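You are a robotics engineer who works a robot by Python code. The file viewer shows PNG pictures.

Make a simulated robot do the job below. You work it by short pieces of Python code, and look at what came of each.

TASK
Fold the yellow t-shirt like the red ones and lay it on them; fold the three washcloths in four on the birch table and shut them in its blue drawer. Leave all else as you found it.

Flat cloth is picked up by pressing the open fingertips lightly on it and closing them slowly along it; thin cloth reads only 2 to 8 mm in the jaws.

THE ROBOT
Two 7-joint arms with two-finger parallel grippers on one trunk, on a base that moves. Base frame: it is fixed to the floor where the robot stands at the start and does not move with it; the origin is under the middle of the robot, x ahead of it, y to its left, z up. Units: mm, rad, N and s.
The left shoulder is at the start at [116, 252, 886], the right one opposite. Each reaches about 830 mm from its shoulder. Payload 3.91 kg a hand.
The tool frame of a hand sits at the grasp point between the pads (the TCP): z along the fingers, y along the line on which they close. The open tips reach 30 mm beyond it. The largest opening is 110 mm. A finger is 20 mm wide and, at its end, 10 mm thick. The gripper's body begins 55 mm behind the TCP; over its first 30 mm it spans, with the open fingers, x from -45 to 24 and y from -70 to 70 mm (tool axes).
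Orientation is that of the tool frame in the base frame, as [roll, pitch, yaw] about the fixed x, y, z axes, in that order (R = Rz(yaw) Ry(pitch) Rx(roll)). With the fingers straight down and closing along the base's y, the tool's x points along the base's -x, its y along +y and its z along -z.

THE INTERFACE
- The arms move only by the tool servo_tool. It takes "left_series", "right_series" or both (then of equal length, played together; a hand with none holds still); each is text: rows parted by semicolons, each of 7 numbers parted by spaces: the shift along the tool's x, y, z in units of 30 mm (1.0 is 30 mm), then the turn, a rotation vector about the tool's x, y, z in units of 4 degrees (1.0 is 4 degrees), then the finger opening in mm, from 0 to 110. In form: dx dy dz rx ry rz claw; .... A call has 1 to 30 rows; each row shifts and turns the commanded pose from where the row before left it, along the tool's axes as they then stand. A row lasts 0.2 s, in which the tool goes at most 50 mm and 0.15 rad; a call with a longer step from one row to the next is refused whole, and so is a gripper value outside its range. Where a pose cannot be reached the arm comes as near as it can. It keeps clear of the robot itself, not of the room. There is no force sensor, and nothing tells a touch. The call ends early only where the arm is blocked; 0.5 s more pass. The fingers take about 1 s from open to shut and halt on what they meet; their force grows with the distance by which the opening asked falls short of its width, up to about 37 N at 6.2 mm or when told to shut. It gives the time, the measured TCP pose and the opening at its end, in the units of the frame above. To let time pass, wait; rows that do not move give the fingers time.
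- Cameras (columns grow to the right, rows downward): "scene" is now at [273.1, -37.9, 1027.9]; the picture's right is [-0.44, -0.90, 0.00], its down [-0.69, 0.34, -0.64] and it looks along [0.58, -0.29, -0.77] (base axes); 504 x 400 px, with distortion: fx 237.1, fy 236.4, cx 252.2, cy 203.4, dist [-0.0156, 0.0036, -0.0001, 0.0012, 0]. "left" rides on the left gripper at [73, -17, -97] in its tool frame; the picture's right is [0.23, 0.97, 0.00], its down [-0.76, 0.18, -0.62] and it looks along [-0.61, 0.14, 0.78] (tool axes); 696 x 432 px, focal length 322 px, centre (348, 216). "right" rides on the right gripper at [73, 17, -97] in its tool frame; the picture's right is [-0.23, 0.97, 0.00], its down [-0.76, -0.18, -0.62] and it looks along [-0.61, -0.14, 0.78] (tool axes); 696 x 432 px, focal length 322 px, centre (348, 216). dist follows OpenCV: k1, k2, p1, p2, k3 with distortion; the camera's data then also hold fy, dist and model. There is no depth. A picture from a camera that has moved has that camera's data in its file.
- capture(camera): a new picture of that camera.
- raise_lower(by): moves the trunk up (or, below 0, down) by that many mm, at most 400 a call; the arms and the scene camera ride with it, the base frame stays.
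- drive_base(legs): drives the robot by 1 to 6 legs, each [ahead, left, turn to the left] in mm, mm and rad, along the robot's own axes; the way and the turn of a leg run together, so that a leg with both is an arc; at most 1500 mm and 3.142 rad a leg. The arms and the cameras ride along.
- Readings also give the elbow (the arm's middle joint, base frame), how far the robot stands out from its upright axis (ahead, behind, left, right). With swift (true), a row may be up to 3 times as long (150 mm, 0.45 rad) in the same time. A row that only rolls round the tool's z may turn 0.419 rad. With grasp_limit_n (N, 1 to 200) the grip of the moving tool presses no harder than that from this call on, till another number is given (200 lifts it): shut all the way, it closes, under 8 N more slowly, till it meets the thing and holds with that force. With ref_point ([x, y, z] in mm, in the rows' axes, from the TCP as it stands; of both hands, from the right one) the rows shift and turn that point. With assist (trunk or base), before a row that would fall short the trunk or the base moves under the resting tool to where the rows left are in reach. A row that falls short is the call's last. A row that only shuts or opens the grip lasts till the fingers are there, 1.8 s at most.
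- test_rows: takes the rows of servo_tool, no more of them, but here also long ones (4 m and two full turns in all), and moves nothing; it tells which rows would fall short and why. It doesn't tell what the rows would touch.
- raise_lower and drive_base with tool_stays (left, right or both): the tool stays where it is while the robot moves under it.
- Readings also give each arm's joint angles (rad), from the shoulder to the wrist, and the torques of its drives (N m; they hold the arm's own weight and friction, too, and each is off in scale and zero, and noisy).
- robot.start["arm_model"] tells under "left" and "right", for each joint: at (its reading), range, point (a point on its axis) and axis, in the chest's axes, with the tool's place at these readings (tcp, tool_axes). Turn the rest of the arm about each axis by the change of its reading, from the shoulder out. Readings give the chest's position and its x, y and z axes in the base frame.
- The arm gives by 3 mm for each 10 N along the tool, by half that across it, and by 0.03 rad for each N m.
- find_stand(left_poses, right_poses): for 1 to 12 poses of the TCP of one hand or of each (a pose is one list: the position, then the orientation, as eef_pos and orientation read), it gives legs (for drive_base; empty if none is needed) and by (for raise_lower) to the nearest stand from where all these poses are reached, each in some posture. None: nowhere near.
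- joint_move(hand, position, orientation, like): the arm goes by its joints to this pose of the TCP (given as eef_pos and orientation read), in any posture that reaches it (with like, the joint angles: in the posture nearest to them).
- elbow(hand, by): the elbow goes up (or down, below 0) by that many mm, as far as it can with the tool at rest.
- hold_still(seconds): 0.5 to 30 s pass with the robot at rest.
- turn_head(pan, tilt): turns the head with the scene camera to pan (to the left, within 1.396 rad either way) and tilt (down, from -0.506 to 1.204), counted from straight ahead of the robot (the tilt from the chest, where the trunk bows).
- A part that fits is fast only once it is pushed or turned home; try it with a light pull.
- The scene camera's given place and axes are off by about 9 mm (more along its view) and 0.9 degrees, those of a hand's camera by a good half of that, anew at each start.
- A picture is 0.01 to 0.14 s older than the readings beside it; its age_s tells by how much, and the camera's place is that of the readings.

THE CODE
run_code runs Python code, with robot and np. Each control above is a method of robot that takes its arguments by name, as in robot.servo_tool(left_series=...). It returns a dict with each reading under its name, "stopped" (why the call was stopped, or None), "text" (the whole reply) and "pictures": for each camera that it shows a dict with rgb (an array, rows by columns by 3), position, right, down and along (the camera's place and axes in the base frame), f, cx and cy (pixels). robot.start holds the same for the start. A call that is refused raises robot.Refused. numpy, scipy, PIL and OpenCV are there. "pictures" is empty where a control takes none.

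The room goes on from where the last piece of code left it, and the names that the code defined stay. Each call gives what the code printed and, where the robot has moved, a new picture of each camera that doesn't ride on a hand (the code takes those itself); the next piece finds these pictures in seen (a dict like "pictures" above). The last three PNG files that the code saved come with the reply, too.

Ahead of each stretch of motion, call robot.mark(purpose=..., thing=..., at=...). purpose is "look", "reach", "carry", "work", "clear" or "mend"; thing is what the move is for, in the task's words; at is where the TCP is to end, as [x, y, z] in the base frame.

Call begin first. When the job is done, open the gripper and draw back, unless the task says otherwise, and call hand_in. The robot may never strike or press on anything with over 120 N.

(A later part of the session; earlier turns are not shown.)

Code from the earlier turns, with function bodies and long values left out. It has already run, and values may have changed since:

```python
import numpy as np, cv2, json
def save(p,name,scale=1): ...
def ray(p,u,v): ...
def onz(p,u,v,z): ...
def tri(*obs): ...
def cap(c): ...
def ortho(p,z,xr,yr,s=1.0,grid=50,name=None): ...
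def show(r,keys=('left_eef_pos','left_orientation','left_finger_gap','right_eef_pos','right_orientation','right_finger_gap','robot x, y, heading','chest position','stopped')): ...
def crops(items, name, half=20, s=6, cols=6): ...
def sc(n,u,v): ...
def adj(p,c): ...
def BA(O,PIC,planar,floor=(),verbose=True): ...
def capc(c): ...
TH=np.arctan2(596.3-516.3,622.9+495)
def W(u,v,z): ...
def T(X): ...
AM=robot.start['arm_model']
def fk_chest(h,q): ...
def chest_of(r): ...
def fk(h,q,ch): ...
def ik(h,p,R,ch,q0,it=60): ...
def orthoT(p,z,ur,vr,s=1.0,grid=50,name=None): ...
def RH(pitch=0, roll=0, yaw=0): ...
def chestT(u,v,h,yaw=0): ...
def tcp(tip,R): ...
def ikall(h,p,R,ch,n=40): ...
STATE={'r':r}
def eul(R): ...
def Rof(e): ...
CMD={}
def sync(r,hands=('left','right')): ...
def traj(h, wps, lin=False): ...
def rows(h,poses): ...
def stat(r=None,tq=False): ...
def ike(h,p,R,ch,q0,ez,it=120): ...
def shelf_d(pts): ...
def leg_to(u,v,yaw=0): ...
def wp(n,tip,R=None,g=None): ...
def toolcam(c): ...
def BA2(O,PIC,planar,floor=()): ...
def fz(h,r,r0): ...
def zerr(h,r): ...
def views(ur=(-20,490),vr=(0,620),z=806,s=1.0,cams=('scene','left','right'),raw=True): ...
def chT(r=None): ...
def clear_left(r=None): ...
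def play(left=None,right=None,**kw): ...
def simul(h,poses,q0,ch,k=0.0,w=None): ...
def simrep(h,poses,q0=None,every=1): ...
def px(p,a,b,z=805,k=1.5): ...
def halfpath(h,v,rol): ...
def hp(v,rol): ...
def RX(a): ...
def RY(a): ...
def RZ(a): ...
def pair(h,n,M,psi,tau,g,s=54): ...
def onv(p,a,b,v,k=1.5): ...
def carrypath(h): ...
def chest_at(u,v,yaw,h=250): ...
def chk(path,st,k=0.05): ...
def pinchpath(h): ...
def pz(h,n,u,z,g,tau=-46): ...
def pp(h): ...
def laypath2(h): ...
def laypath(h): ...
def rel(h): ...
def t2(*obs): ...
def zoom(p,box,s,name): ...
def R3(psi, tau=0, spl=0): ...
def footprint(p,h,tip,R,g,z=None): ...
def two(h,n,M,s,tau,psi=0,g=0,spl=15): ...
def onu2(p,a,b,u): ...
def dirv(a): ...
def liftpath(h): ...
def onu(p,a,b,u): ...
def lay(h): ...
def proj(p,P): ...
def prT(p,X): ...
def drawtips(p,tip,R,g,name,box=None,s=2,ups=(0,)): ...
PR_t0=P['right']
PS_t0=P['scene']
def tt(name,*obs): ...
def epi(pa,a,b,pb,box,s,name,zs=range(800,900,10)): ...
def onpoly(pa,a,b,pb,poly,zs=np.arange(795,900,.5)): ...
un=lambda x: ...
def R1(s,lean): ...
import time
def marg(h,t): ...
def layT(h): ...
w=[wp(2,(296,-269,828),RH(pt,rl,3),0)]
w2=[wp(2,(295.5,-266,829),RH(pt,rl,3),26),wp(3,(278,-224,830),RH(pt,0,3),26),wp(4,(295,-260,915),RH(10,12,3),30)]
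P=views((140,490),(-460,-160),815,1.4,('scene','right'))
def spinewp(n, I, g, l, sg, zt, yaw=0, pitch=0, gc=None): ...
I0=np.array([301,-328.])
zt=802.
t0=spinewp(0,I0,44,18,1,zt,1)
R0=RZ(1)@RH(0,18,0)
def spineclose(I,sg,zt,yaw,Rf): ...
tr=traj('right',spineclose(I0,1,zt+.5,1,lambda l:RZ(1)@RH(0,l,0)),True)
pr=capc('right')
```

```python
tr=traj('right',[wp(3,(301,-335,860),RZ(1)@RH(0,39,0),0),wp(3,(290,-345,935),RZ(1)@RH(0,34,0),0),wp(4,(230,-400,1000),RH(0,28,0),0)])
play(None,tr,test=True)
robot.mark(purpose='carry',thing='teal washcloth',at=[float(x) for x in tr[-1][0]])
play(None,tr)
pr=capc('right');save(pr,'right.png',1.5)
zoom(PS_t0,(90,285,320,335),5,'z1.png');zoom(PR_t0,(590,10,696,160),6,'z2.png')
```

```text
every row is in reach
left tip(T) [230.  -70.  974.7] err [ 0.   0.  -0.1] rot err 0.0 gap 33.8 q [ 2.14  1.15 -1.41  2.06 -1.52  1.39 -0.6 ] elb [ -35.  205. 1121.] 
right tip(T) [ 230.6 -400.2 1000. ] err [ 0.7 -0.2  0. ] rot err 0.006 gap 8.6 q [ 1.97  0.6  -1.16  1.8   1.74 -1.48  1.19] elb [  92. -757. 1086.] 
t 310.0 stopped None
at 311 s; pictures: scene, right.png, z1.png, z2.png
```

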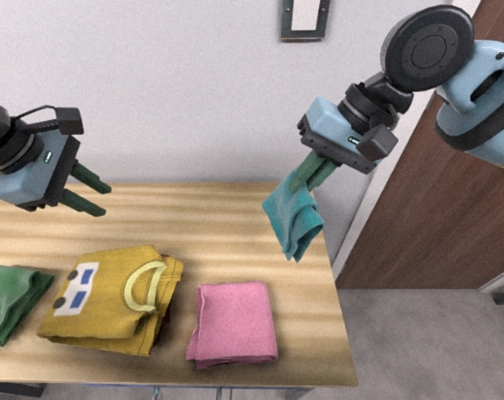

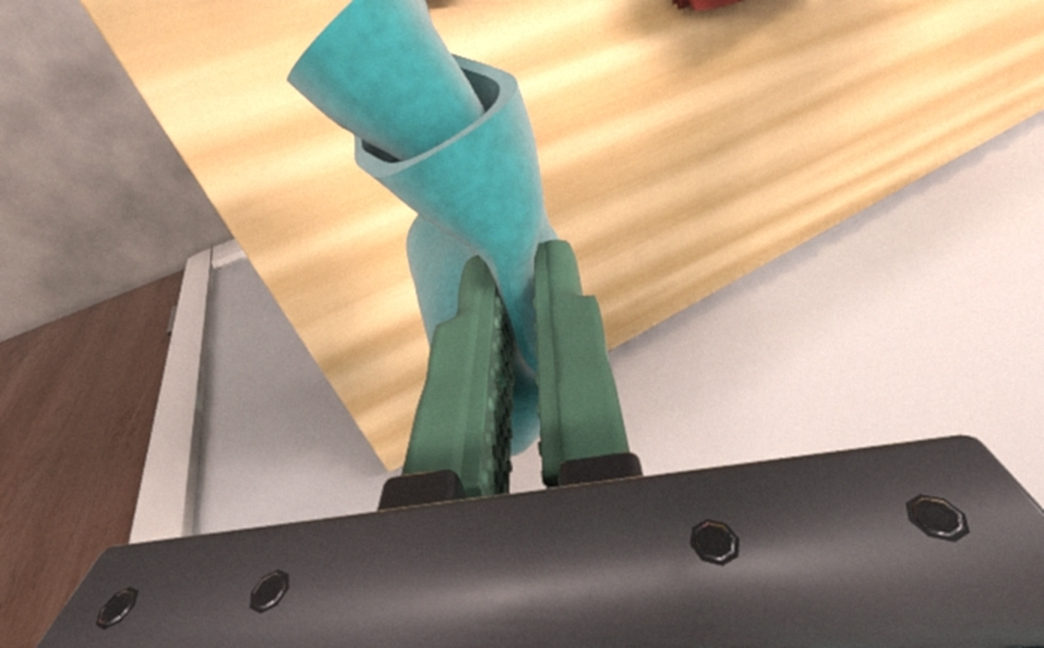

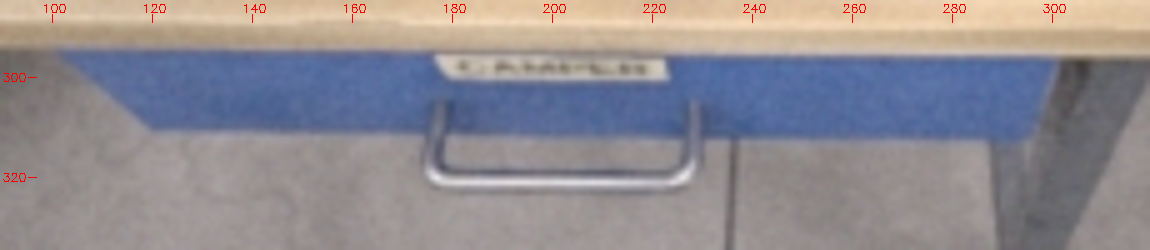

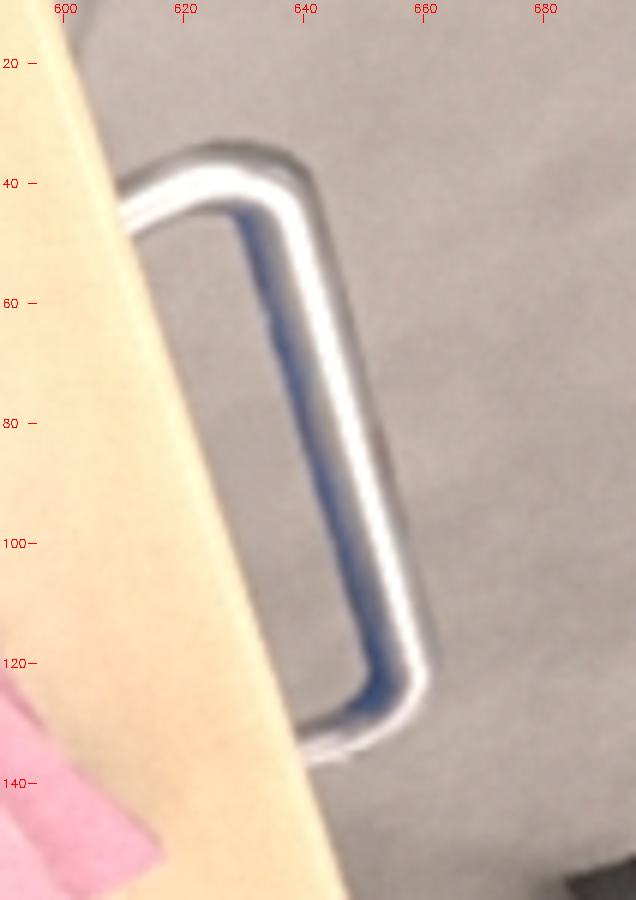

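```python
S7=capc('scene');zoom(S7,(240,150,350,275),7,'z1.png')
HR=tt('handle R',(PS_t0,227.5,320.5),(PR_t0,633,36.5))
HL=tt('handle L',(PS_t0,175.5,320.5),(PR_t0,658,130))
for n,a,b in(('fl top',101,294.5),('fl bot',119.5,310.5),('fr top',301,296.5),('fr bot',295,312.5),('postL',177.5,305.5),('postR',228.5,305.5)):
    print(n,[onu(PS_t0,a,b,u).round(0) for u in(0,8,16)])
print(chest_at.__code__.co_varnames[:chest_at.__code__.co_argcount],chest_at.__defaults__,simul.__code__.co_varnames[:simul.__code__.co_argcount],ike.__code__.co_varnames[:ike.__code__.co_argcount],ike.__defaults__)
r=STATE['r'];print(r['stands out'],T(np.array(r['chest position'])),chest_of(r))
```

```text
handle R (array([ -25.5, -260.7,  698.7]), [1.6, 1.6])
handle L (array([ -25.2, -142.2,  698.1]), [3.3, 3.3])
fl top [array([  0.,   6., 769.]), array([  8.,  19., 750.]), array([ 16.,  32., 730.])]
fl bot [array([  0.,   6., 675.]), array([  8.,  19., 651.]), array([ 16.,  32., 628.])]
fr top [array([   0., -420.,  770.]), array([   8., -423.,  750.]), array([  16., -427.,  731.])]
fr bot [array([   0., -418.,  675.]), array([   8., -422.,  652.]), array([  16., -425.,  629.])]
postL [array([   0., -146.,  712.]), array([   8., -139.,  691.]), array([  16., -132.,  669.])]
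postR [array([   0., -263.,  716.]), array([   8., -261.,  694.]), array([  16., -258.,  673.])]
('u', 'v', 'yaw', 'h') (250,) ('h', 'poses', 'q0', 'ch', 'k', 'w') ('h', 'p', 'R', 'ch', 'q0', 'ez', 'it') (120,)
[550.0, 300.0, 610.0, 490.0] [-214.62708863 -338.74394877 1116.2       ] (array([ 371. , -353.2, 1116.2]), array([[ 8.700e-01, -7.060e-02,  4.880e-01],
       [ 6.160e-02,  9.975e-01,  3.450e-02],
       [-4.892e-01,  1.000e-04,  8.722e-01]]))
at 313 s; pictures: z1.png
```

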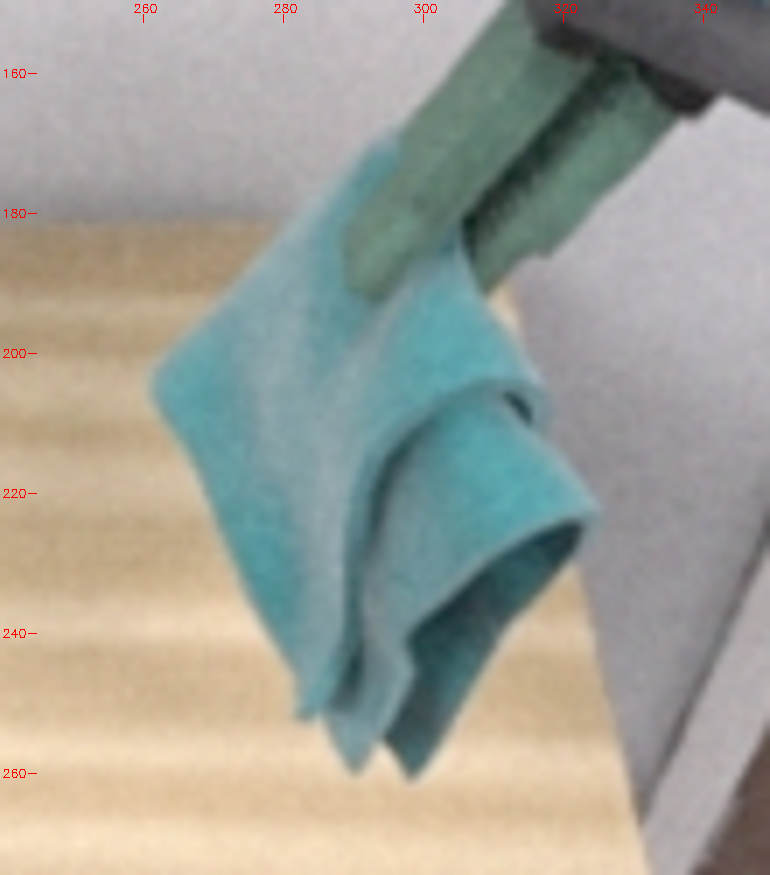

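```python
r=STATE['r'];print(chest_at(-266.6,-339.7,-.0044,220)[0],chest_of(r)[0])
H0=np.array([-26,-202,698.])
def hw(n,pull,tau,spl,g,back=0):
    R=R3(90,tau,spl);return wp(n,H0+[-pull,0,0]+R[:,2]*(13-back),R,g)
def evalstand(su,sv,spl=-30,tau0=48,tau1=15,yaw=0):
    ch=chest_at(su,sv,yaw,220);sh=W(su,sv,0)-W(-266.6,-339.7,0)
    old=dict(CMD)
    for h in CMD: CMD[h]=(CMD[h][0]+sh,)+tuple(CMD[h][1:])
    out=[]
    def run(h,w,nm):
        o=simul(h,traj(h,w),r[h+'_joint angles'],ch);rg=np.array(AM[h]['range'])
        m=np.min([np.minimum(x[0]-rg[:,0],rg[:,1]-x[0]) for x in o],0)
        print('  ',nm,'margins',m.round(2),'err',round(max(x[2] for x in o),1),'q',o[-1][0].round(2),'wrist',o[-1][1][5].round(0))
    run('left',[wp(6,(-110,-100,860),R3(90,30,-20),30),hw(5,0,tau0,spl,30,50),hw(2,0,tau0,spl,30),hw(10,230,tau1,spl,0)],'pull')
    run('left',[wp(8,(120,225,870),RZ(-6)@RH(20,-20,180),44),wp(3,(120,222,812),RZ(-6)@RH(15,-18,180),44),wp(4,(120,212,813),RZ(-6)@RH(15,-39,180),0)],'green180')
    run('left',[wp(8,(120,225,870),RZ(-6)@RH(20,-20,0),44),wp(3,(120,222,812),RZ(-6)@RH(15,-18,0),44),wp(4,(120,212,813),RZ(-6)@RH(15,-39,0),0)],'green0')
    run('right',[wp(8,(90,-350,870),RZ(6)@RH(10,20,0),44),wp(3,(90,-350,812),RZ(6)@RH(10,18,0),44),wp(4,(90,-340,813),RZ(6)@RH(10,39,0),0)],'pink')
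    run('right',[wp(8,(-100,-240,900),RH(0,15,0),0),wp(5,(-100,-245,770),RH(0,15,0),0),wp(5,(-100,-310,680),RH(0,20,0),0)],'layR')
    run('right',[wp(8,(-100,-90,900),RH(0,15,0),0),wp(5,(-100,-90,770),RH(0,15,0),0),wp(5,(-100,-150,680),RH(0,25,0),0)],'layR2')
    CMD.update(old)
for su,sv in((-500,-170),(-500,-240)):
    print(su,sv);evalstand(su,sv)
```

```text
[ 372.10884592 -354.31293974 1115.176     ] [ 371.  -353.2 1116.2]
-500 -170
   pull margins [0.85 0.84 0.74 0.   0.   0.66 2.58] err 63.4 q [ 1.03  0.47 -1.6   2.28 -2.86  1.27  0.09] wrist [-303.  -98.  871.]
   green180 margins [0.87 1.36 1.05 0.56 1.38 0.67 2.56] err 0.0 q [ 1.72  0.96 -1.37  1.02 -0.97  1.2  -0.16] wrist [ 77. 351. 978.]
   green0 margins [0.87 1.33 1.1  0.53 1.32 0.68 0.  ] err 0.0 q [ 1.57  0.93 -1.07  1.02 -1.16  1.29 -3.  ] wrist [ 77. 351. 978.]
   pink margins [1.03 1.05 1.27 0.74 1.12 0.53 1.89] err 0.0 q [ 1.56  0.78 -1.15  1.48  1.74 -1.1   0.45] wrist [  66. -480.  981.]
   layR margins [0.99 1.01 0.99 0.34 1.13 0.49 1.49] err 0.0 q [ 1.49  0.85 -1.58  2.    1.17 -1.01  1.16] wrist [-100. -385.  887.]
   layR2 margins [0.95 0.58 0.87 0.63 1.16 0.52 1.33] err 0.0 q [ 1.57  0.44 -1.7   1.83  1.09 -0.95  1.45] wrist [-100. -243.  879.]
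-500 -240
   pull margins [0.85 0.81 0.83 0.   0.   0.67 2.16] err 46.9 q [ 0.29  0.49 -0.84  2.4  -2.86  1.31 -0.66] wrist [-302.  -98.  871.]
   green180 margins [0.87 1.3  1.06 0.58 1.39 0.63 2.52] err 0.0 q [ 1.75  0.9  -1.37  0.69 -0.92  1.38 -0.38] wrist [ 77. 351. 978.]
   green0 margins [0.87 1.23 1.15 0.54 1.33 0.48 0.  ] err 0.0 q [ 1.55  0.83 -0.79  0.69 -1.35  1.52 -3.  ] wrist [ 78. 351. 978.]
   pink margins [1.02 0.98 1.22 0.75 1.16 0.54 1.87] err 0.0 q [ 1.58  0.65 -1.19  1.49  1.64 -1.06  0.6 ] wrist [  66. -480.  981.]
   layR margins [0.97 0.82 0.92 0.46 1.15 0.5  1.39] err 0.0 q [ 1.55  0.66 -1.65  1.95  1.11 -1.03  1.33] wrist [-100. -385.  887.]
   layR2 margins [0.93 0.38 0.83 0.69 1.17 0.53 1.33] err 0.0 q [ 1.61  0.23 -1.74  1.69  1.1  -0.93  1.53] wrist [-100. -243.  879.]
at 313 s; pictures: none, as the robot has not moved
```

```python
for su,sv,spl,t0_,t1_ in((-545,-170,-30,45,0),(-545,-170,-40,45,5),(-520,-200,-40,42,-5)):
    print(su,sv,spl,t0_,t1_);evalstand(su,sv,spl,t0_,t1_)
```

```text
-545 -170 -30 45 0
   pull margins [0.85 0.8  0.82 0.11 0.   0.67 2.56] err 30.2 q [ 1.17  0.48 -1.47  2.13 -2.42  1.16 -0.02] wrist [-256.  -98.  877.]
   green180 margins [0.87 1.14 1.08 0.6  1.38 0.67 2.55] err 0.0 q [ 1.76  0.74 -1.32  0.63 -1.    1.33 -0.28] wrist [ 77. 351. 978.]
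   green0 margins [0.87 1.1  1.15 0.56 1.32 0.58 0.  ] err 0.0 q [ 1.65  0.7  -0.94  0.63 -1.32  1.43 -3.  ] wrist [ 77. 351. 978.]
   pink margins [1.02 1.02 1.27 0.78 1.1  0.53 1.92] err 0.0 q [ 1.6   0.65 -1.13  1.23  1.76 -1.17  0.33] wrist [  66. -480.  981.]
   layR margins [0.99 1.   1.04 0.5  1.13 0.48 1.62] err 0.0 q [ 1.51  0.79 -1.52  1.84  1.27 -1.04  1.03] wrist [-100. -385.  887.]
   layR2 margins [0.95 0.57 0.94 0.7  1.16 0.51 1.47] err 0.0 q [ 1.57  0.41 -1.63  1.68  1.2  -0.96  1.28] wrist [-100. -243.  879.]
-545 -170 -40 45 5
   pull margins [0.85 0.85 0.85 0.11 0.   0.67 2.57] err 14.7 q [ 1.03  0.57 -1.4   2.16 -2.52  0.96 -0.14] wrist [-270.  -69.  856.]
   green180 margins [0.87 1.14 1.08 0.6  1.38 0.67 2.55] err 0.0 q [ 1.76  0.74 -1.32  0.63 -1.    1.33 -0.28] wrist [ 77. 351. 978.]
   green0 margins [0.87 1.1  1.15 0.56 1.32 0.58 0.  ] err 0.0 q [ 1.65  0.7  -0.94  0.63 -1.32  1.43 -3.  ] wrist [ 77. 351. 978.]
   pink margins [1.02 1.02 1.27 0.78 1.1  0.53 1.92] err 0.0 q [ 1.6   0.65 -1.13  1.23  1.76 -1.17  0.33] wrist [  66. -480.  981.]
   layR margins [0.99 1.   1.04 0.5  1.13 0.48 1.62] err 0.0 q [ 1.51  0.79 -1.52  1.84  1.27 -1.04  1.03] wrist [-100. -385.  887.]
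   layR2 margins [0.95 0.57 0.94 0.7  1.16 0.51 1.47] err 0.0 q [ 1.57  0.41 -1.63  1.68  1.2  -0.96  1.28] wrist [-100. -243.  879.]
-520 -200 -40 42 -5
   pull margins [0.85 0.96 0.85 0.   0.   0.67 2.56] err 10.9 q [ 1.15  0.67 -1.52  2.19 -2.32  0.86 -0.08] wrist [-242.  -69.  856.]
   green180 margins [0.87 1.25 1.07 0.59 1.38 0.67 2.54] err 0.0 q [ 1.75  0.85 -1.35  0.73 -0.96  1.33 -0.3 ] wrist [ 77. 351. 978.]
   green0 margins [0.87 1.2  1.15 0.55 1.32 0.56 0.  ] err 0.0 q [ 1.58  0.79 -0.89  0.73 -1.31  1.45 -3.  ] wrist [ 77. 351. 978.]
   pink margins [1.02 1.02 1.25 0.76 1.15 0.53 1.89] err 0.0 q [ 1.59  0.67 -1.16  1.38  1.71 -1.11  0.46] wrist [  66. -480.  981.]
   layR margins [0.98 0.94 0.98 0.46 1.14 0.49 1.5 ] err 0.0 q [ 1.52  0.75 -1.58  1.92  1.19 -1.03  1.18] wrist [-100. -385.  887.]
   layR2 margins [0.94 0.49 0.88 0.69 1.16 0.52 1.39] err 0.0 q [ 1.59  0.34 -1.68  1.71  1.14 -0.95  1.41] wrist [-100. -243.  879.]
at 313 s; pictures: none, as the robot has not moved
```

```python
H00=np.array([-26,-202,698.])
def pulltest(su,sv,spl,t0_,t1_,pull=235):
    global H0
    sh=np.array([-266.6-su,-339.7-sv,0]);H0=H00+sh
    w=[wp(6,np.array([-100,-60,900])+sh,R3(90,25,-20),30),hw(6,0,t0_,spl,28,50),hw(2,0,t0_,spl,28),hw(10,pull,t1_,spl,0)]
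    print(su,sv,spl,t0_,t1_,end=' ');play(traj('left',w),None,test=True);H0=H00
for a in((-545,-170,-15,37,5),(-545,-170,-30,43,5),(-545,-170,-15,37,20),(-520,-200,-15,37,0),(-520,-200,-30,43,0)):
    pulltest(*a)
```

```text
-545 -170 -15 37 5 every row is in reach
-545 -170 -30 43 5 left hand would fall short: row 12, 13 (row 12: joint 5 at its end (1 is at the shoulder); short by 27.0 mm and 0.035 rad; another posture of the arm reaches the last pose; with assist the robot looks for a place from which the rows are in reach)
-545 -170 -15 37 20 every row is in reach
-520 -200 -15 37 0 every row is in reach
-520 -200 -30 43 0 left hand would fall short: row 12, 13, 14 (row 12: joint 5 at its end (1 is at the shoulder); short by 25.0 mm and 0.017 rad; another posture of the arm reaches the last pose; with assist the robot looks for a place from which the rows are in reach)
at 313 s; pictures: scene
```

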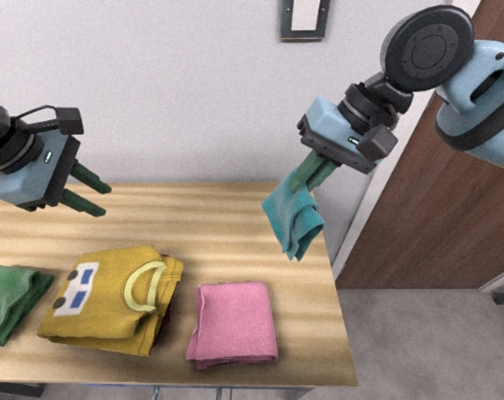

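```python
leg=leg_to(-538,-175,0);print(leg)
robot.mark(purpose='carry',thing='teal washcloth',at=[float(x) for x in W(-40,-240,1025)])
r=robot.drive_base(legs=[leg]);sync(r);stat()
x,y,hd=r['robot x, y, heading'];print(T(np.array([x,y,0])),hd-TH)
P={c:capc(c) for c in('scene','left','right')}
save(P['left'],'left.png',1.5);save(P['right'],'right.png',1.5);save(P['scene'],'scene.png',2)
```

```text
[-272.1339431032859, 164.1592894917517, 0.004440962553177413]
left tip(T) [-44.6  97.8 974.6] err [0. 0. 0.] rot err 0.0 gap 33.8 q [ 2.14  1.15 -1.41  2.06 -1.52  1.39 -0.6 ] elb [-311.  372. 1121.] 
right tip(T) [ -42.  -232.3  999.7] err [0. 0. 0.] rot err 0.0 gap 8.6 q [ 1.97  0.6  -1.15  1.79  1.74 -1.48  1.19] elb [-179. -590. 1085.] 
t 315.4 stopped None
[-539.73339363 -170.30814366    0.        ] 0.00355903744682258
at 317 s; pictures: scene, left.png, right.png, scene.png
```

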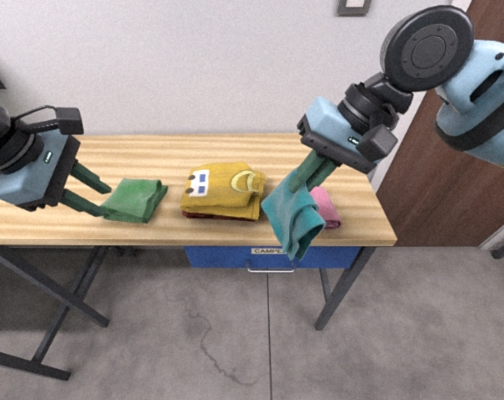

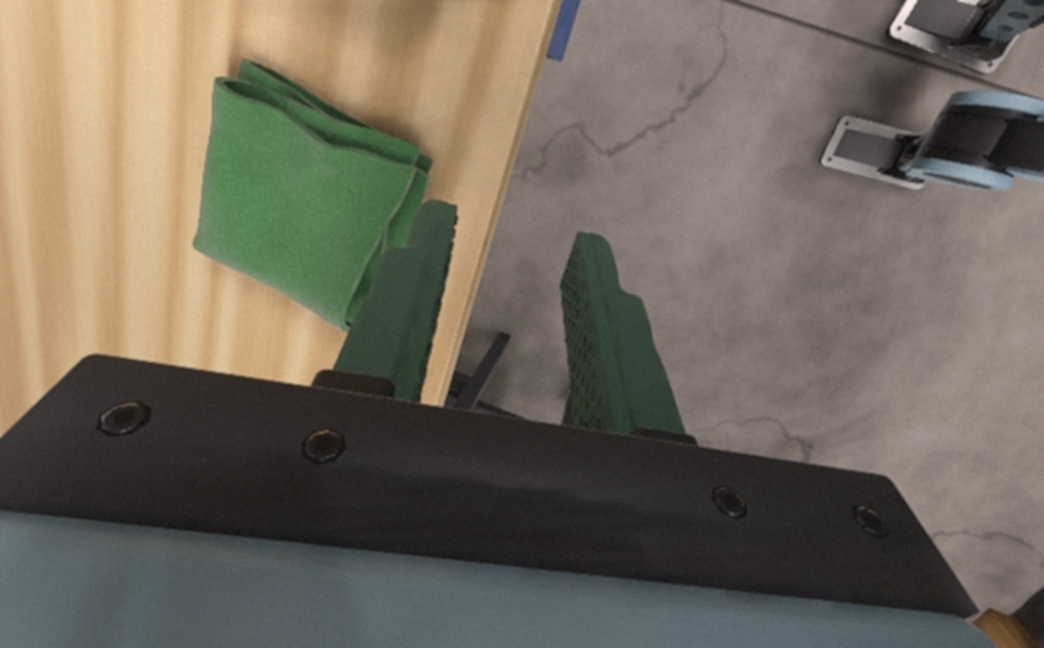

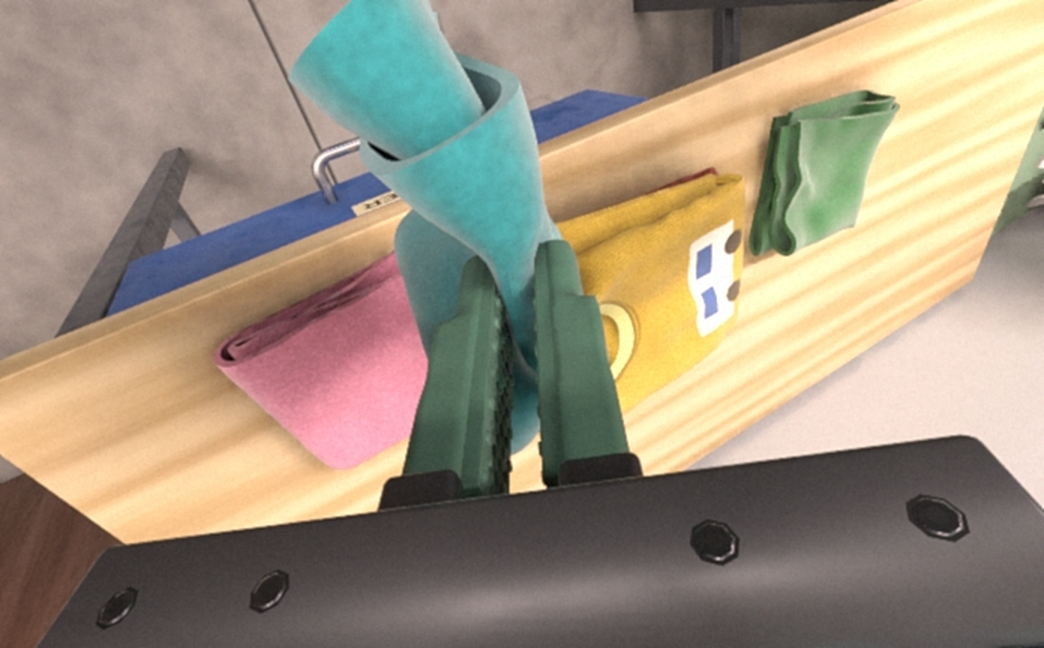

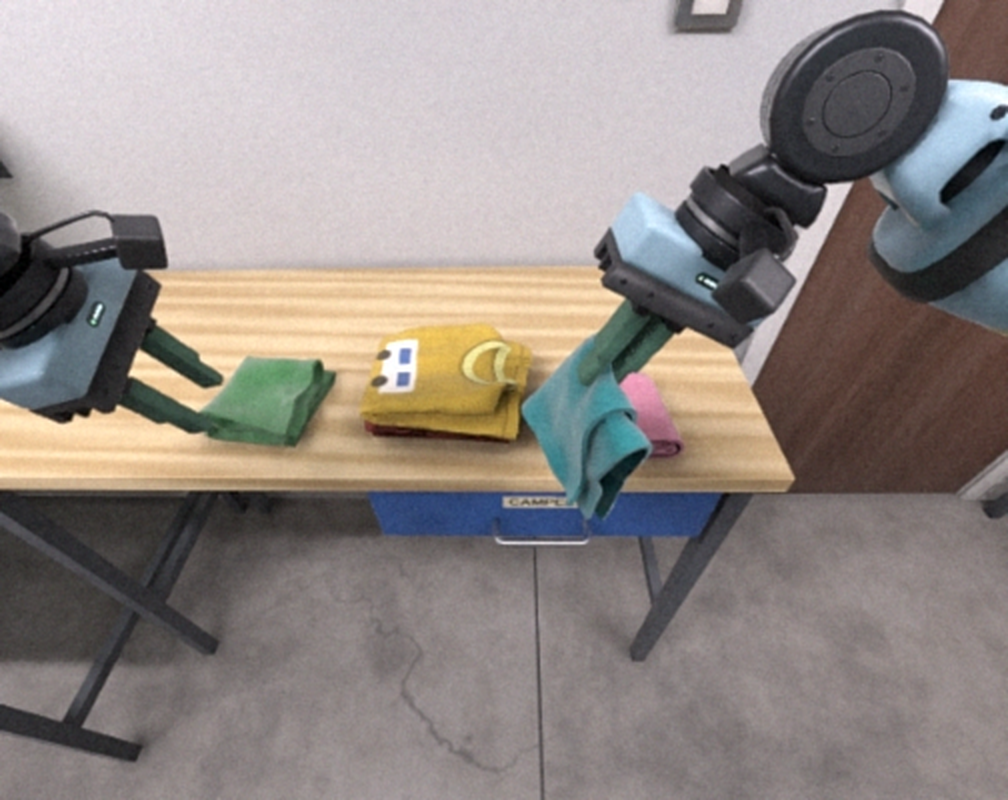

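```python
H0=H00.copy()
tl=traj('left',[wp(6,(-105,-70,865),R3(90,28,-12),28),hw(6,0,38,-10,26,58)])
tr=traj('right',[wp(7,(-70,-360,990),RH(0,22,0),0)])
play(tl,tr,test=True)
robot.mark(purpose='reach',thing='blue drawer',at=[float(x) for x in tl[-1][0]])
play(tl,tr)
time.sleep(.3)
P={c:capc(c) for c in('scene','left','right')}
save(P['left'],'left.png',1.5);save(P['right'],'right.png',1.5);zoom(P['scene'],(170,225,380,300),5,'z1.png')
```

```text
every row is in reach
left tip(T) [ -53.1 -193.8  732.9] err [ 0.1  0.4 -0.1] rot err 0.006 gap 26.9 q [ 1.68  0.28 -1.8   1.9  -2.75  1.34  0.21] elb [-174.  145.  971.] 
right tip(T) [ -71.1 -359.9  990.6] err [-1.1 -0.1  0.6] rot err 0.004 gap 8.6 q [ 1.94  0.92 -1.11  1.95  1.82 -1.59  1.05] elb [-248. -673. 1087.] 
t 320.9 stopped None
at 323 s; pictures: scene, left.png, right.png, z1.png
```

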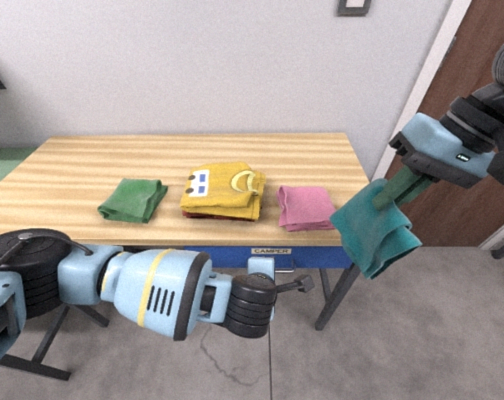

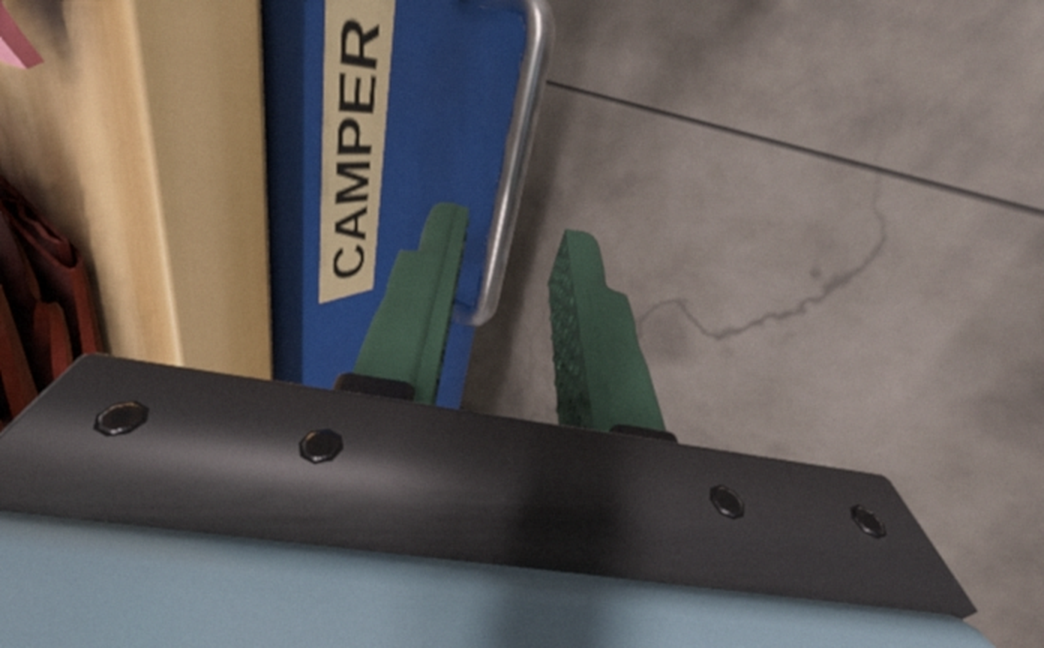

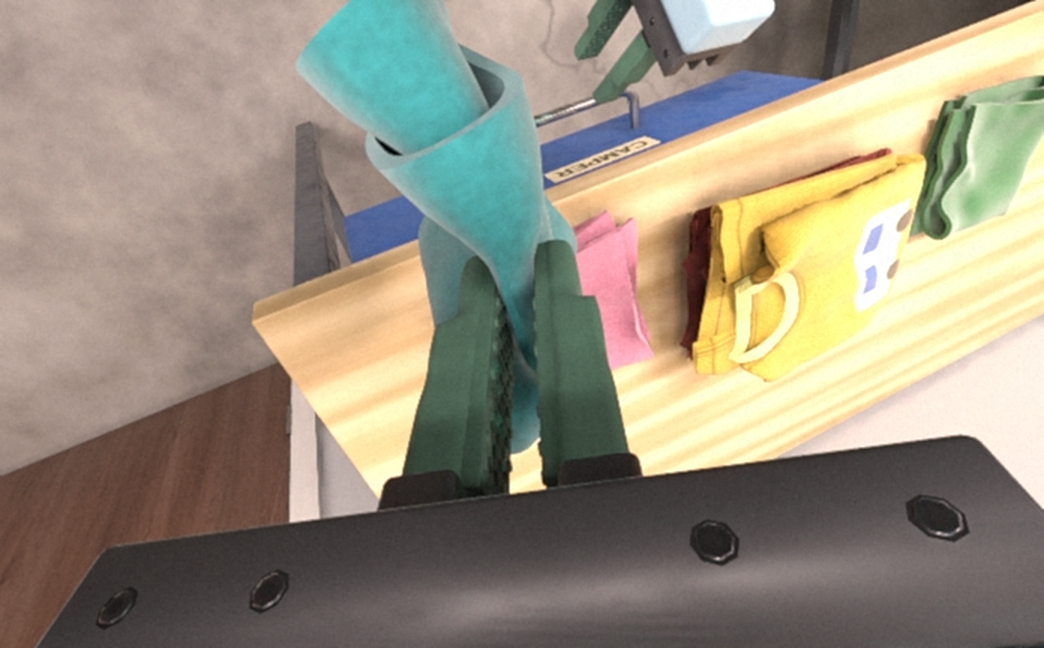

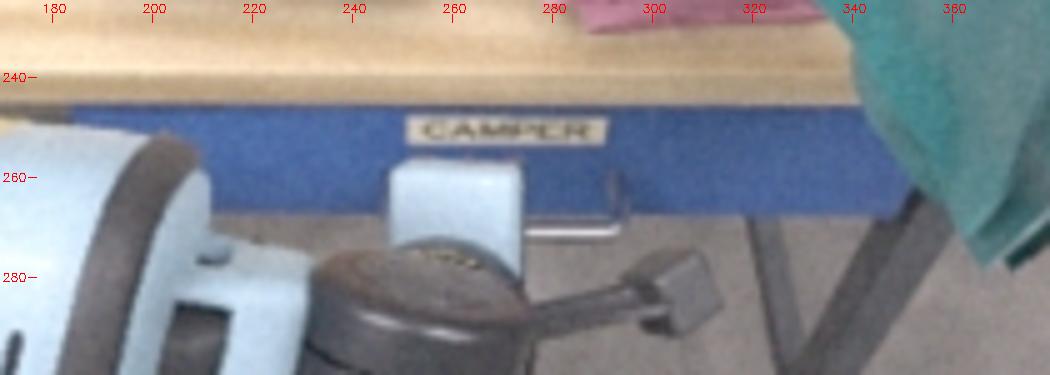

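```python
Lh,Rh_,Sh=P['left'],P['right'],P['scene']
a=tt('bar L corner',(Lh,484/1.5,321/1.5),(Rh_,633/1.5,92/1.5))
tt('label LL',(Lh,318/1.5,303/1.5),(Rh_,660/1.5,141/1.5))
tt('label LB',(Lh,373/1.5,290/1.5),(Rh_,646/1.5,136/1.5))
tt('bar R corner',(Lh,543/1.5,2/1.5),(Sh,293,270.5))
for x,y in((505,220),(522,120),(533,60)):
    print(onpoly(Lh,x/1.5,y/1.5,Rh_,[(536/1.5,121/1.5),(595/1.5,102/1.5),(630/1.5,92/1.5)],np.arange(660,740,.5)))
print('table lower edge',onpoly(Lh,268/1.5,200/1.5,Sh,[(200,245),(320,245.3)],np.arange(740,810,.5)))
R=R3(90,38,-10);drawtips(Lh,H0+R[:,2]*13,R,26,'z1.png',(220,0,460,260),3.5,(0,13))
```

```text
bar L corner (array([ -20. , -138.6,  689.6]), [0.5, 0.5])
label LL (array([   4.7, -155.9,  757.2]), [1.8, 1.8])
label LB (array([   7. , -153.2,  731.2]), [1.3, 1.3])
bar R corner (array([ -33.8, -258.3,  713.8]), [1.1, 1.1])
(np.float64(0.0), array([ -26., -189.,  699.]))
(np.float64(0.0), array([ -29., -226.,  706.]))
(np.float64(0.1), array([ -31., -244.,  709.]))
table lower edge (np.float64(0.1), array([  -2., -195.,  778.]))
at 323 s; pictures: z1.png
```

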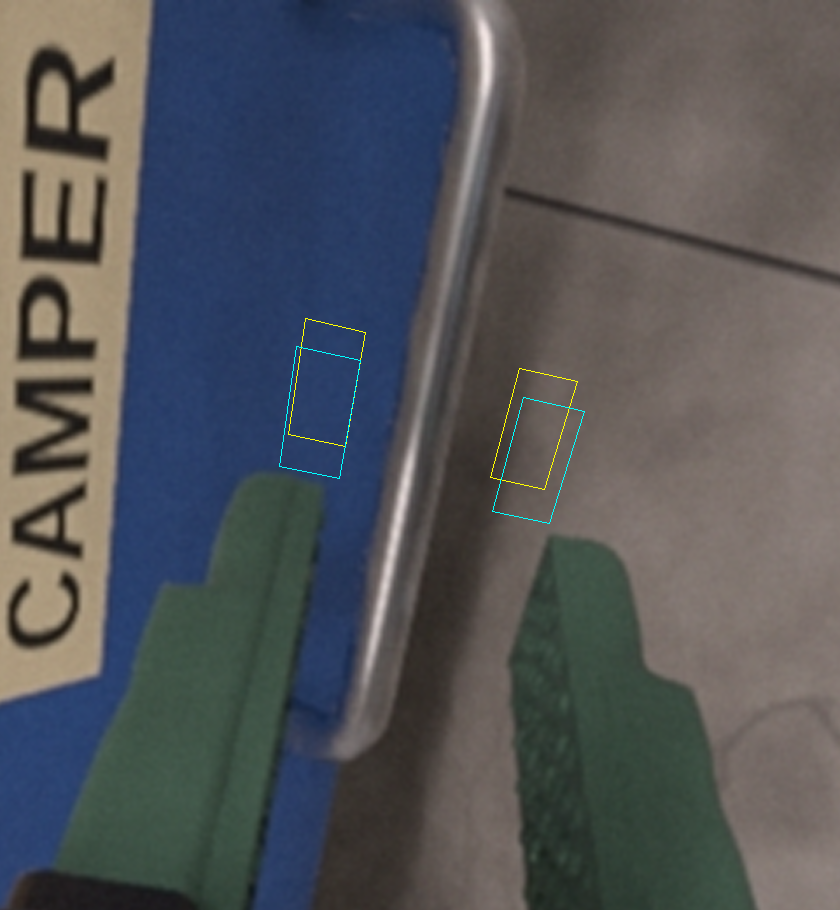

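```python
H0=np.array([-26,-202,698.5])
tl=traj('left',[hw(4,0,38,-10,26),hw(1,0,38,-10,0),(2,None,None,0)],True)
robot.mark(purpose='reach',thing='blue drawer',at=[float(x) for x in tl[-1][0]])
play(tl,None)
tl=traj('left',[hw(2,14,38,-10,0)])
robot.mark(purpose='work',thing='blue drawer',at=[float(x) for x in tl[-1][0]])
play(tl,None)
save(capc('left'),'left.png',1.5)
```

```text
left tip(T) [ -17.2 -204.3  689.8] err [0.8 0.  1.3] rot err 0.009 gap 9.7 q [ 1.64  0.22 -1.82  1.68 -2.78  1.19  0.19] elb [-176.  126.  956.] 
right tip(T) [ -70.9 -359.9  990.2] err [-0.9 -0.1  0.2] rot err 0.004 gap 8.6 q [ 1.94  0.92 -1.11  1.95  1.82 -1.59  1.06] elb [-246. -673. 1087.] 
t 324.7 stopped None
left tip(T) [ -30.5 -204.1  689.7] err [1.5 0.2 1.2] rot err 0.009 gap 9.7 q [ 1.62  0.23 -1.83  1.72 -2.8   1.22  0.22] elb [-178.  128.  953.] 
right tip(T) [ -70.8 -360.1  990.2] err [-0.8 -0.2  0.2] rot err 0.004 gap 8.6 q [ 1.94  0.92 -1.11  1.95  1.82 -1.59  1.06] elb [-246. -672. 1087.] 
t 325.5 stopped None
at 326 s; pictures: scene, left.png
```

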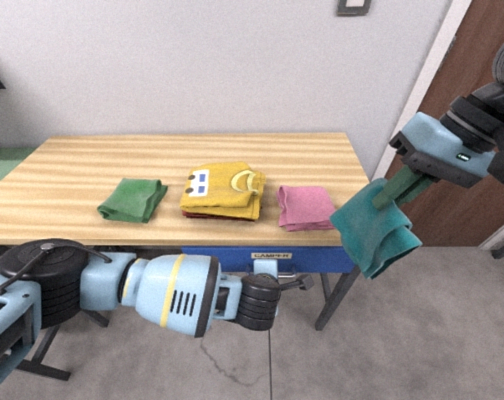

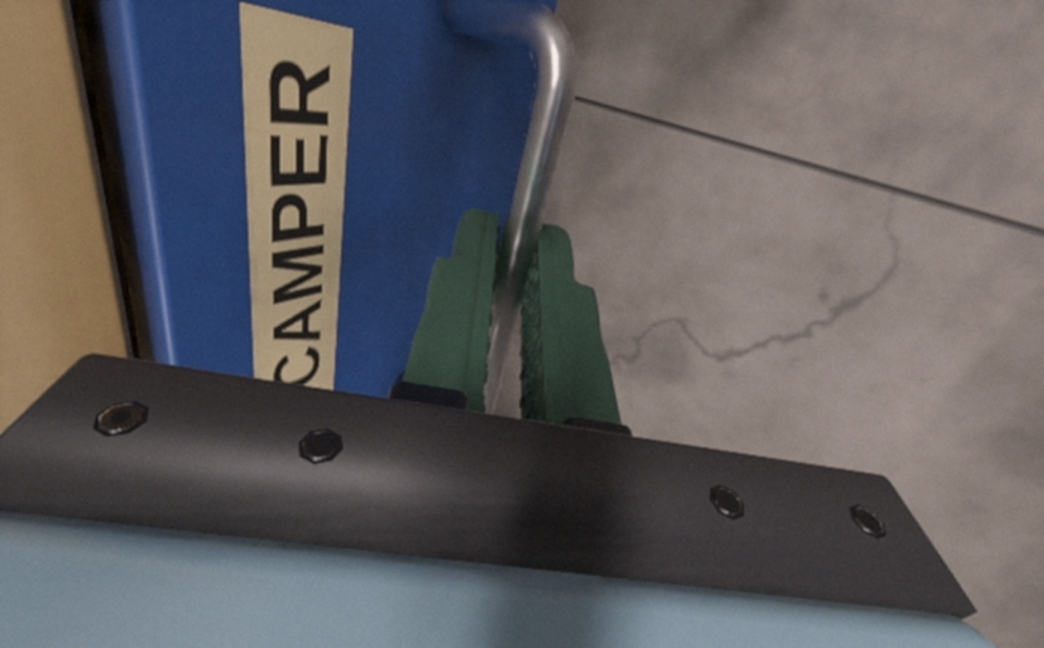

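```python
tl=traj('left',[hw(6,170,28,-10,0)])
play(traj('left',[hw(6,170,28,-10,0),hw(4,240,23,-10,0)]),None,test=True)
robot.mark(purpose='work',thing='blue drawer',at=[float(x) for x in tl[-1][0]])
play(tl,None)
P={c:capc(c) for c in('scene','left','right')}
save(P['left'],'left.png',1.5);save(P['right'],'right.png',1.5);zoom(P['scene'],(140,200,420,380),3.7,'z1.png')
```

```text
every row is in reach
left tip(T) [-189.3 -204.6  687.7] err [ 0.4 -0.1  0.3] rot err 0.016 gap 9.7 q [ 1.51  0.22 -1.87  2.07 -2.8   1.52  0.38] elb [-199.  126.  918.] 
right tip(T) [ -71.1 -360.   990.4] err [-1.1 -0.2  0.4] rot err 0.004 gap 8.6 q [ 1.94  0.92 -1.11  1.95  1.82 -1.59  1.06] elb [-246. -672. 1087.] 
t 327.1 stopped None
at 327 s; pictures: scene, left.png, right.png, z1.png
```

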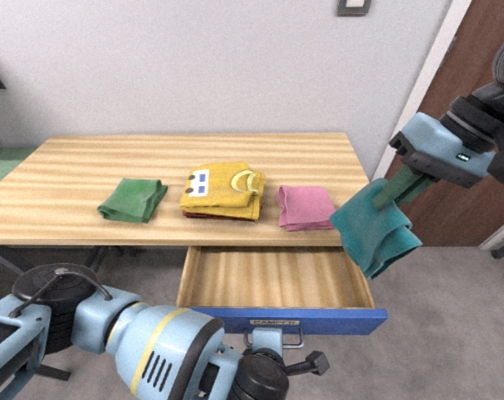

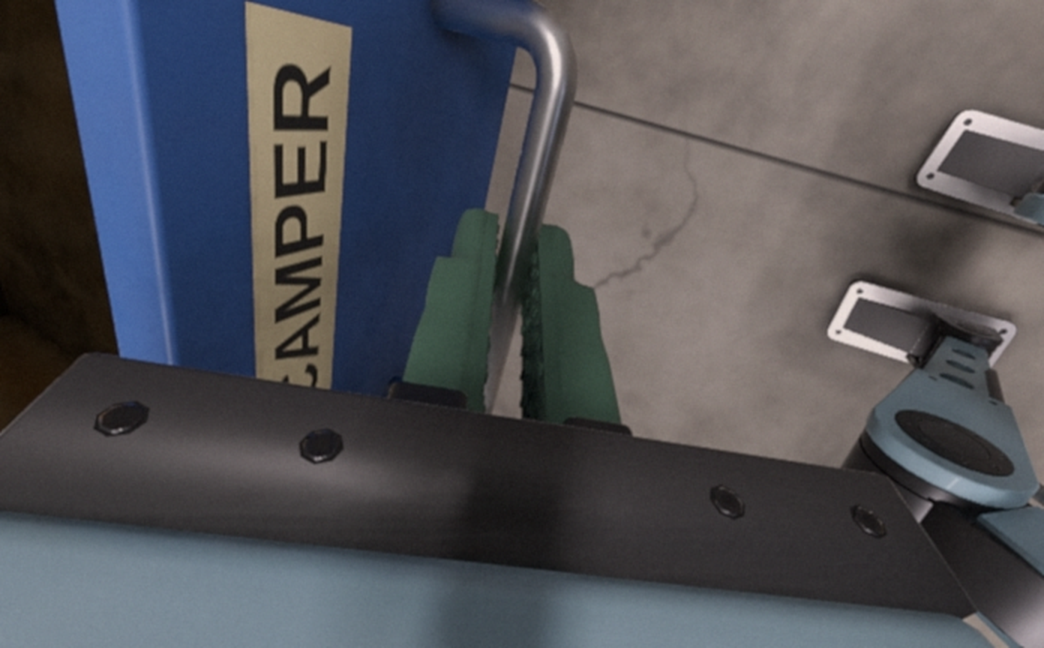

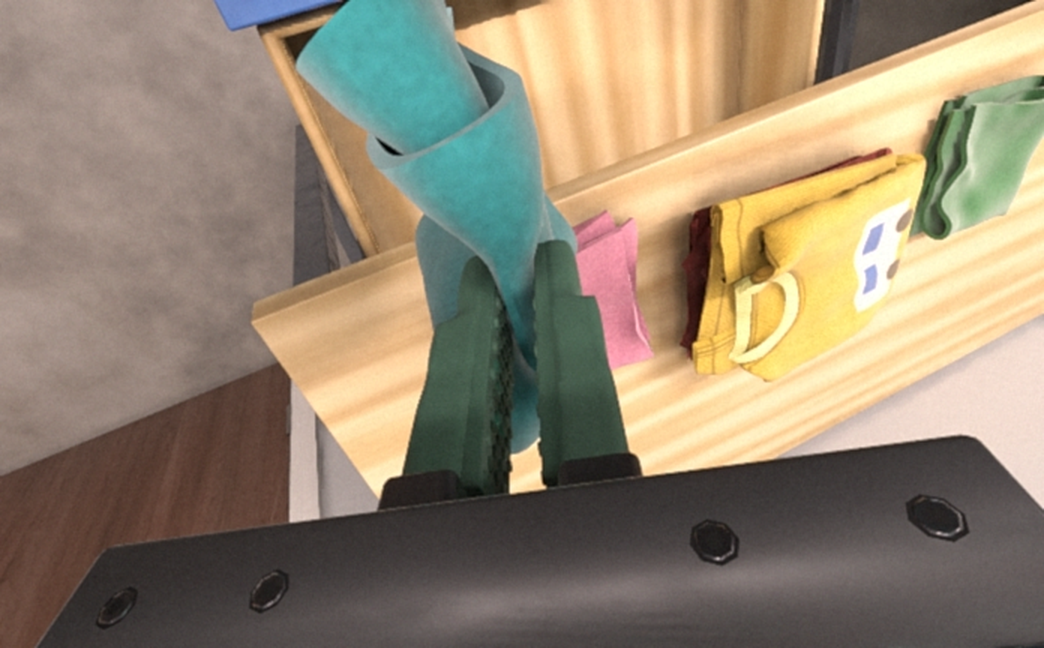

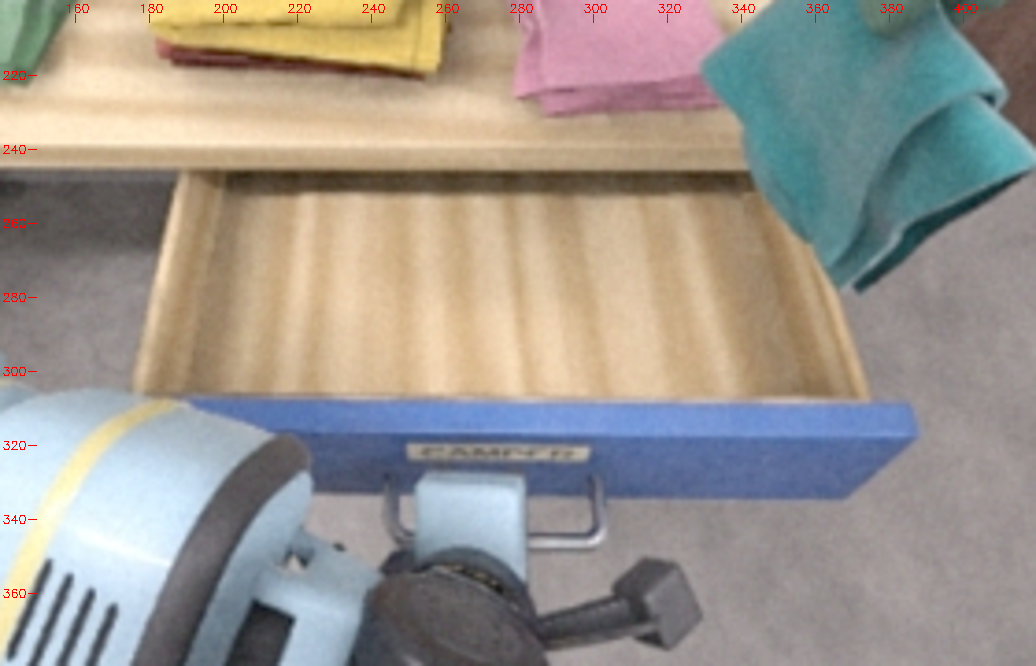

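```python
Sd,Rd=P['scene'],P['right']
tt('panel far-right top',(Sd,385,309),(Rd,231/1.5,30/1.5))
print('right wall outer',onpoly(Rd,310/1.5,145/1.5,Sd,[(374.5,308),(361,270),(352,246)],np.arange(700,800,.5)))
for z in(745,755,765):
    print(z,'R out',px(Rd,259,26,z).round(0),px(Rd,360,255,z).round(0),'R in',px(Rd,286,38,z).round(0),px(Rd,380,252,z).round(0),'S: R out',px(Sd,374.5,307,z,1).round(0),'L out',px(Sd,176,306,z,1).round(0),px(Sd,187.5,246,z,1).round(0),'Rcam L out',px(Rd,823,5,z).round(0))
for z in(655,665,675,685):
    print(z,'floor L',px(Sd,199.5,250,z,1).round(0),px(Sd,190,304,z,1).round(0),'floor R',px(Sd,340,252,z,1).round(0),px(Sd,357,304,z,1).round(0),'Rcam L',px(Rd,742,60,z).round(0))
zoom(Sd,(165,238,235,315),12,'z1.png');zoom(Sd,(320,238,395,320),12,'z2.png');zoom(Rd,(420,0,600,110),6,'z3.png')
```

```text
panel far-right top (array([-145.9, -425.8,  764.4]), [0.3, 0.3])
right wall outer (np.float64(0.0), array([ -74., -417.,  736.]))
745 R out [-144. -413.  745.] [   9. -420.  745.] R in [-135. -402.  745.] [  12. -405.  745.] S: R out [-135. -415.  745.] L out [-136.    6.  745.] [ 16.  13. 745.] Rcam L out [-51.  14. 745.]
755 R out [-144. -412.  755.] [   4. -419.  755.] R in [-136. -402.  755.] [   8. -404.  755.] S: R out [-138. -410.  755.] L out [-140.    3.  755.] [ 10.   9. 755.] Rcam L out [-54.   3. 755.]
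765 R out [-144. -412.  765.] [   0. -418.  765.] R in [-136. -401.  765.] [   4. -404.  765.] S: R out [-142. -406.  765.] L out [-144.   -0.  765.] [  3.   6. 765.] Rcam L out [-56.  -8. 765.]
655 floor L [ 62.   5. 655.] [-98.   2. 655.] floor R [  57. -411.  655.] [ -94. -417.  655.] Rcam L [ -3.  13. 655.]
665 floor L [ 55.   2. 665.] [-102.   -0.  665.] floor R [  51. -407.  665.] [ -98. -413.  665.] Rcam L [ -6.   4. 665.]
675 floor L [ 49.  -1. 675.] [-106.   -3.  675.] floor R [  44. -403.  675.] [-102. -409.  675.] Rcam L [ -9.  -5. 675.]
685 floor L [ 43.  -4. 685.] [-109.   -6.  685.] floor R [  38. -399.  685.] [-106. -405.  685.] Rcam L [-12. -14. 685.]
at 327 s; pictures: z1.png, z2.png, z3.png
```

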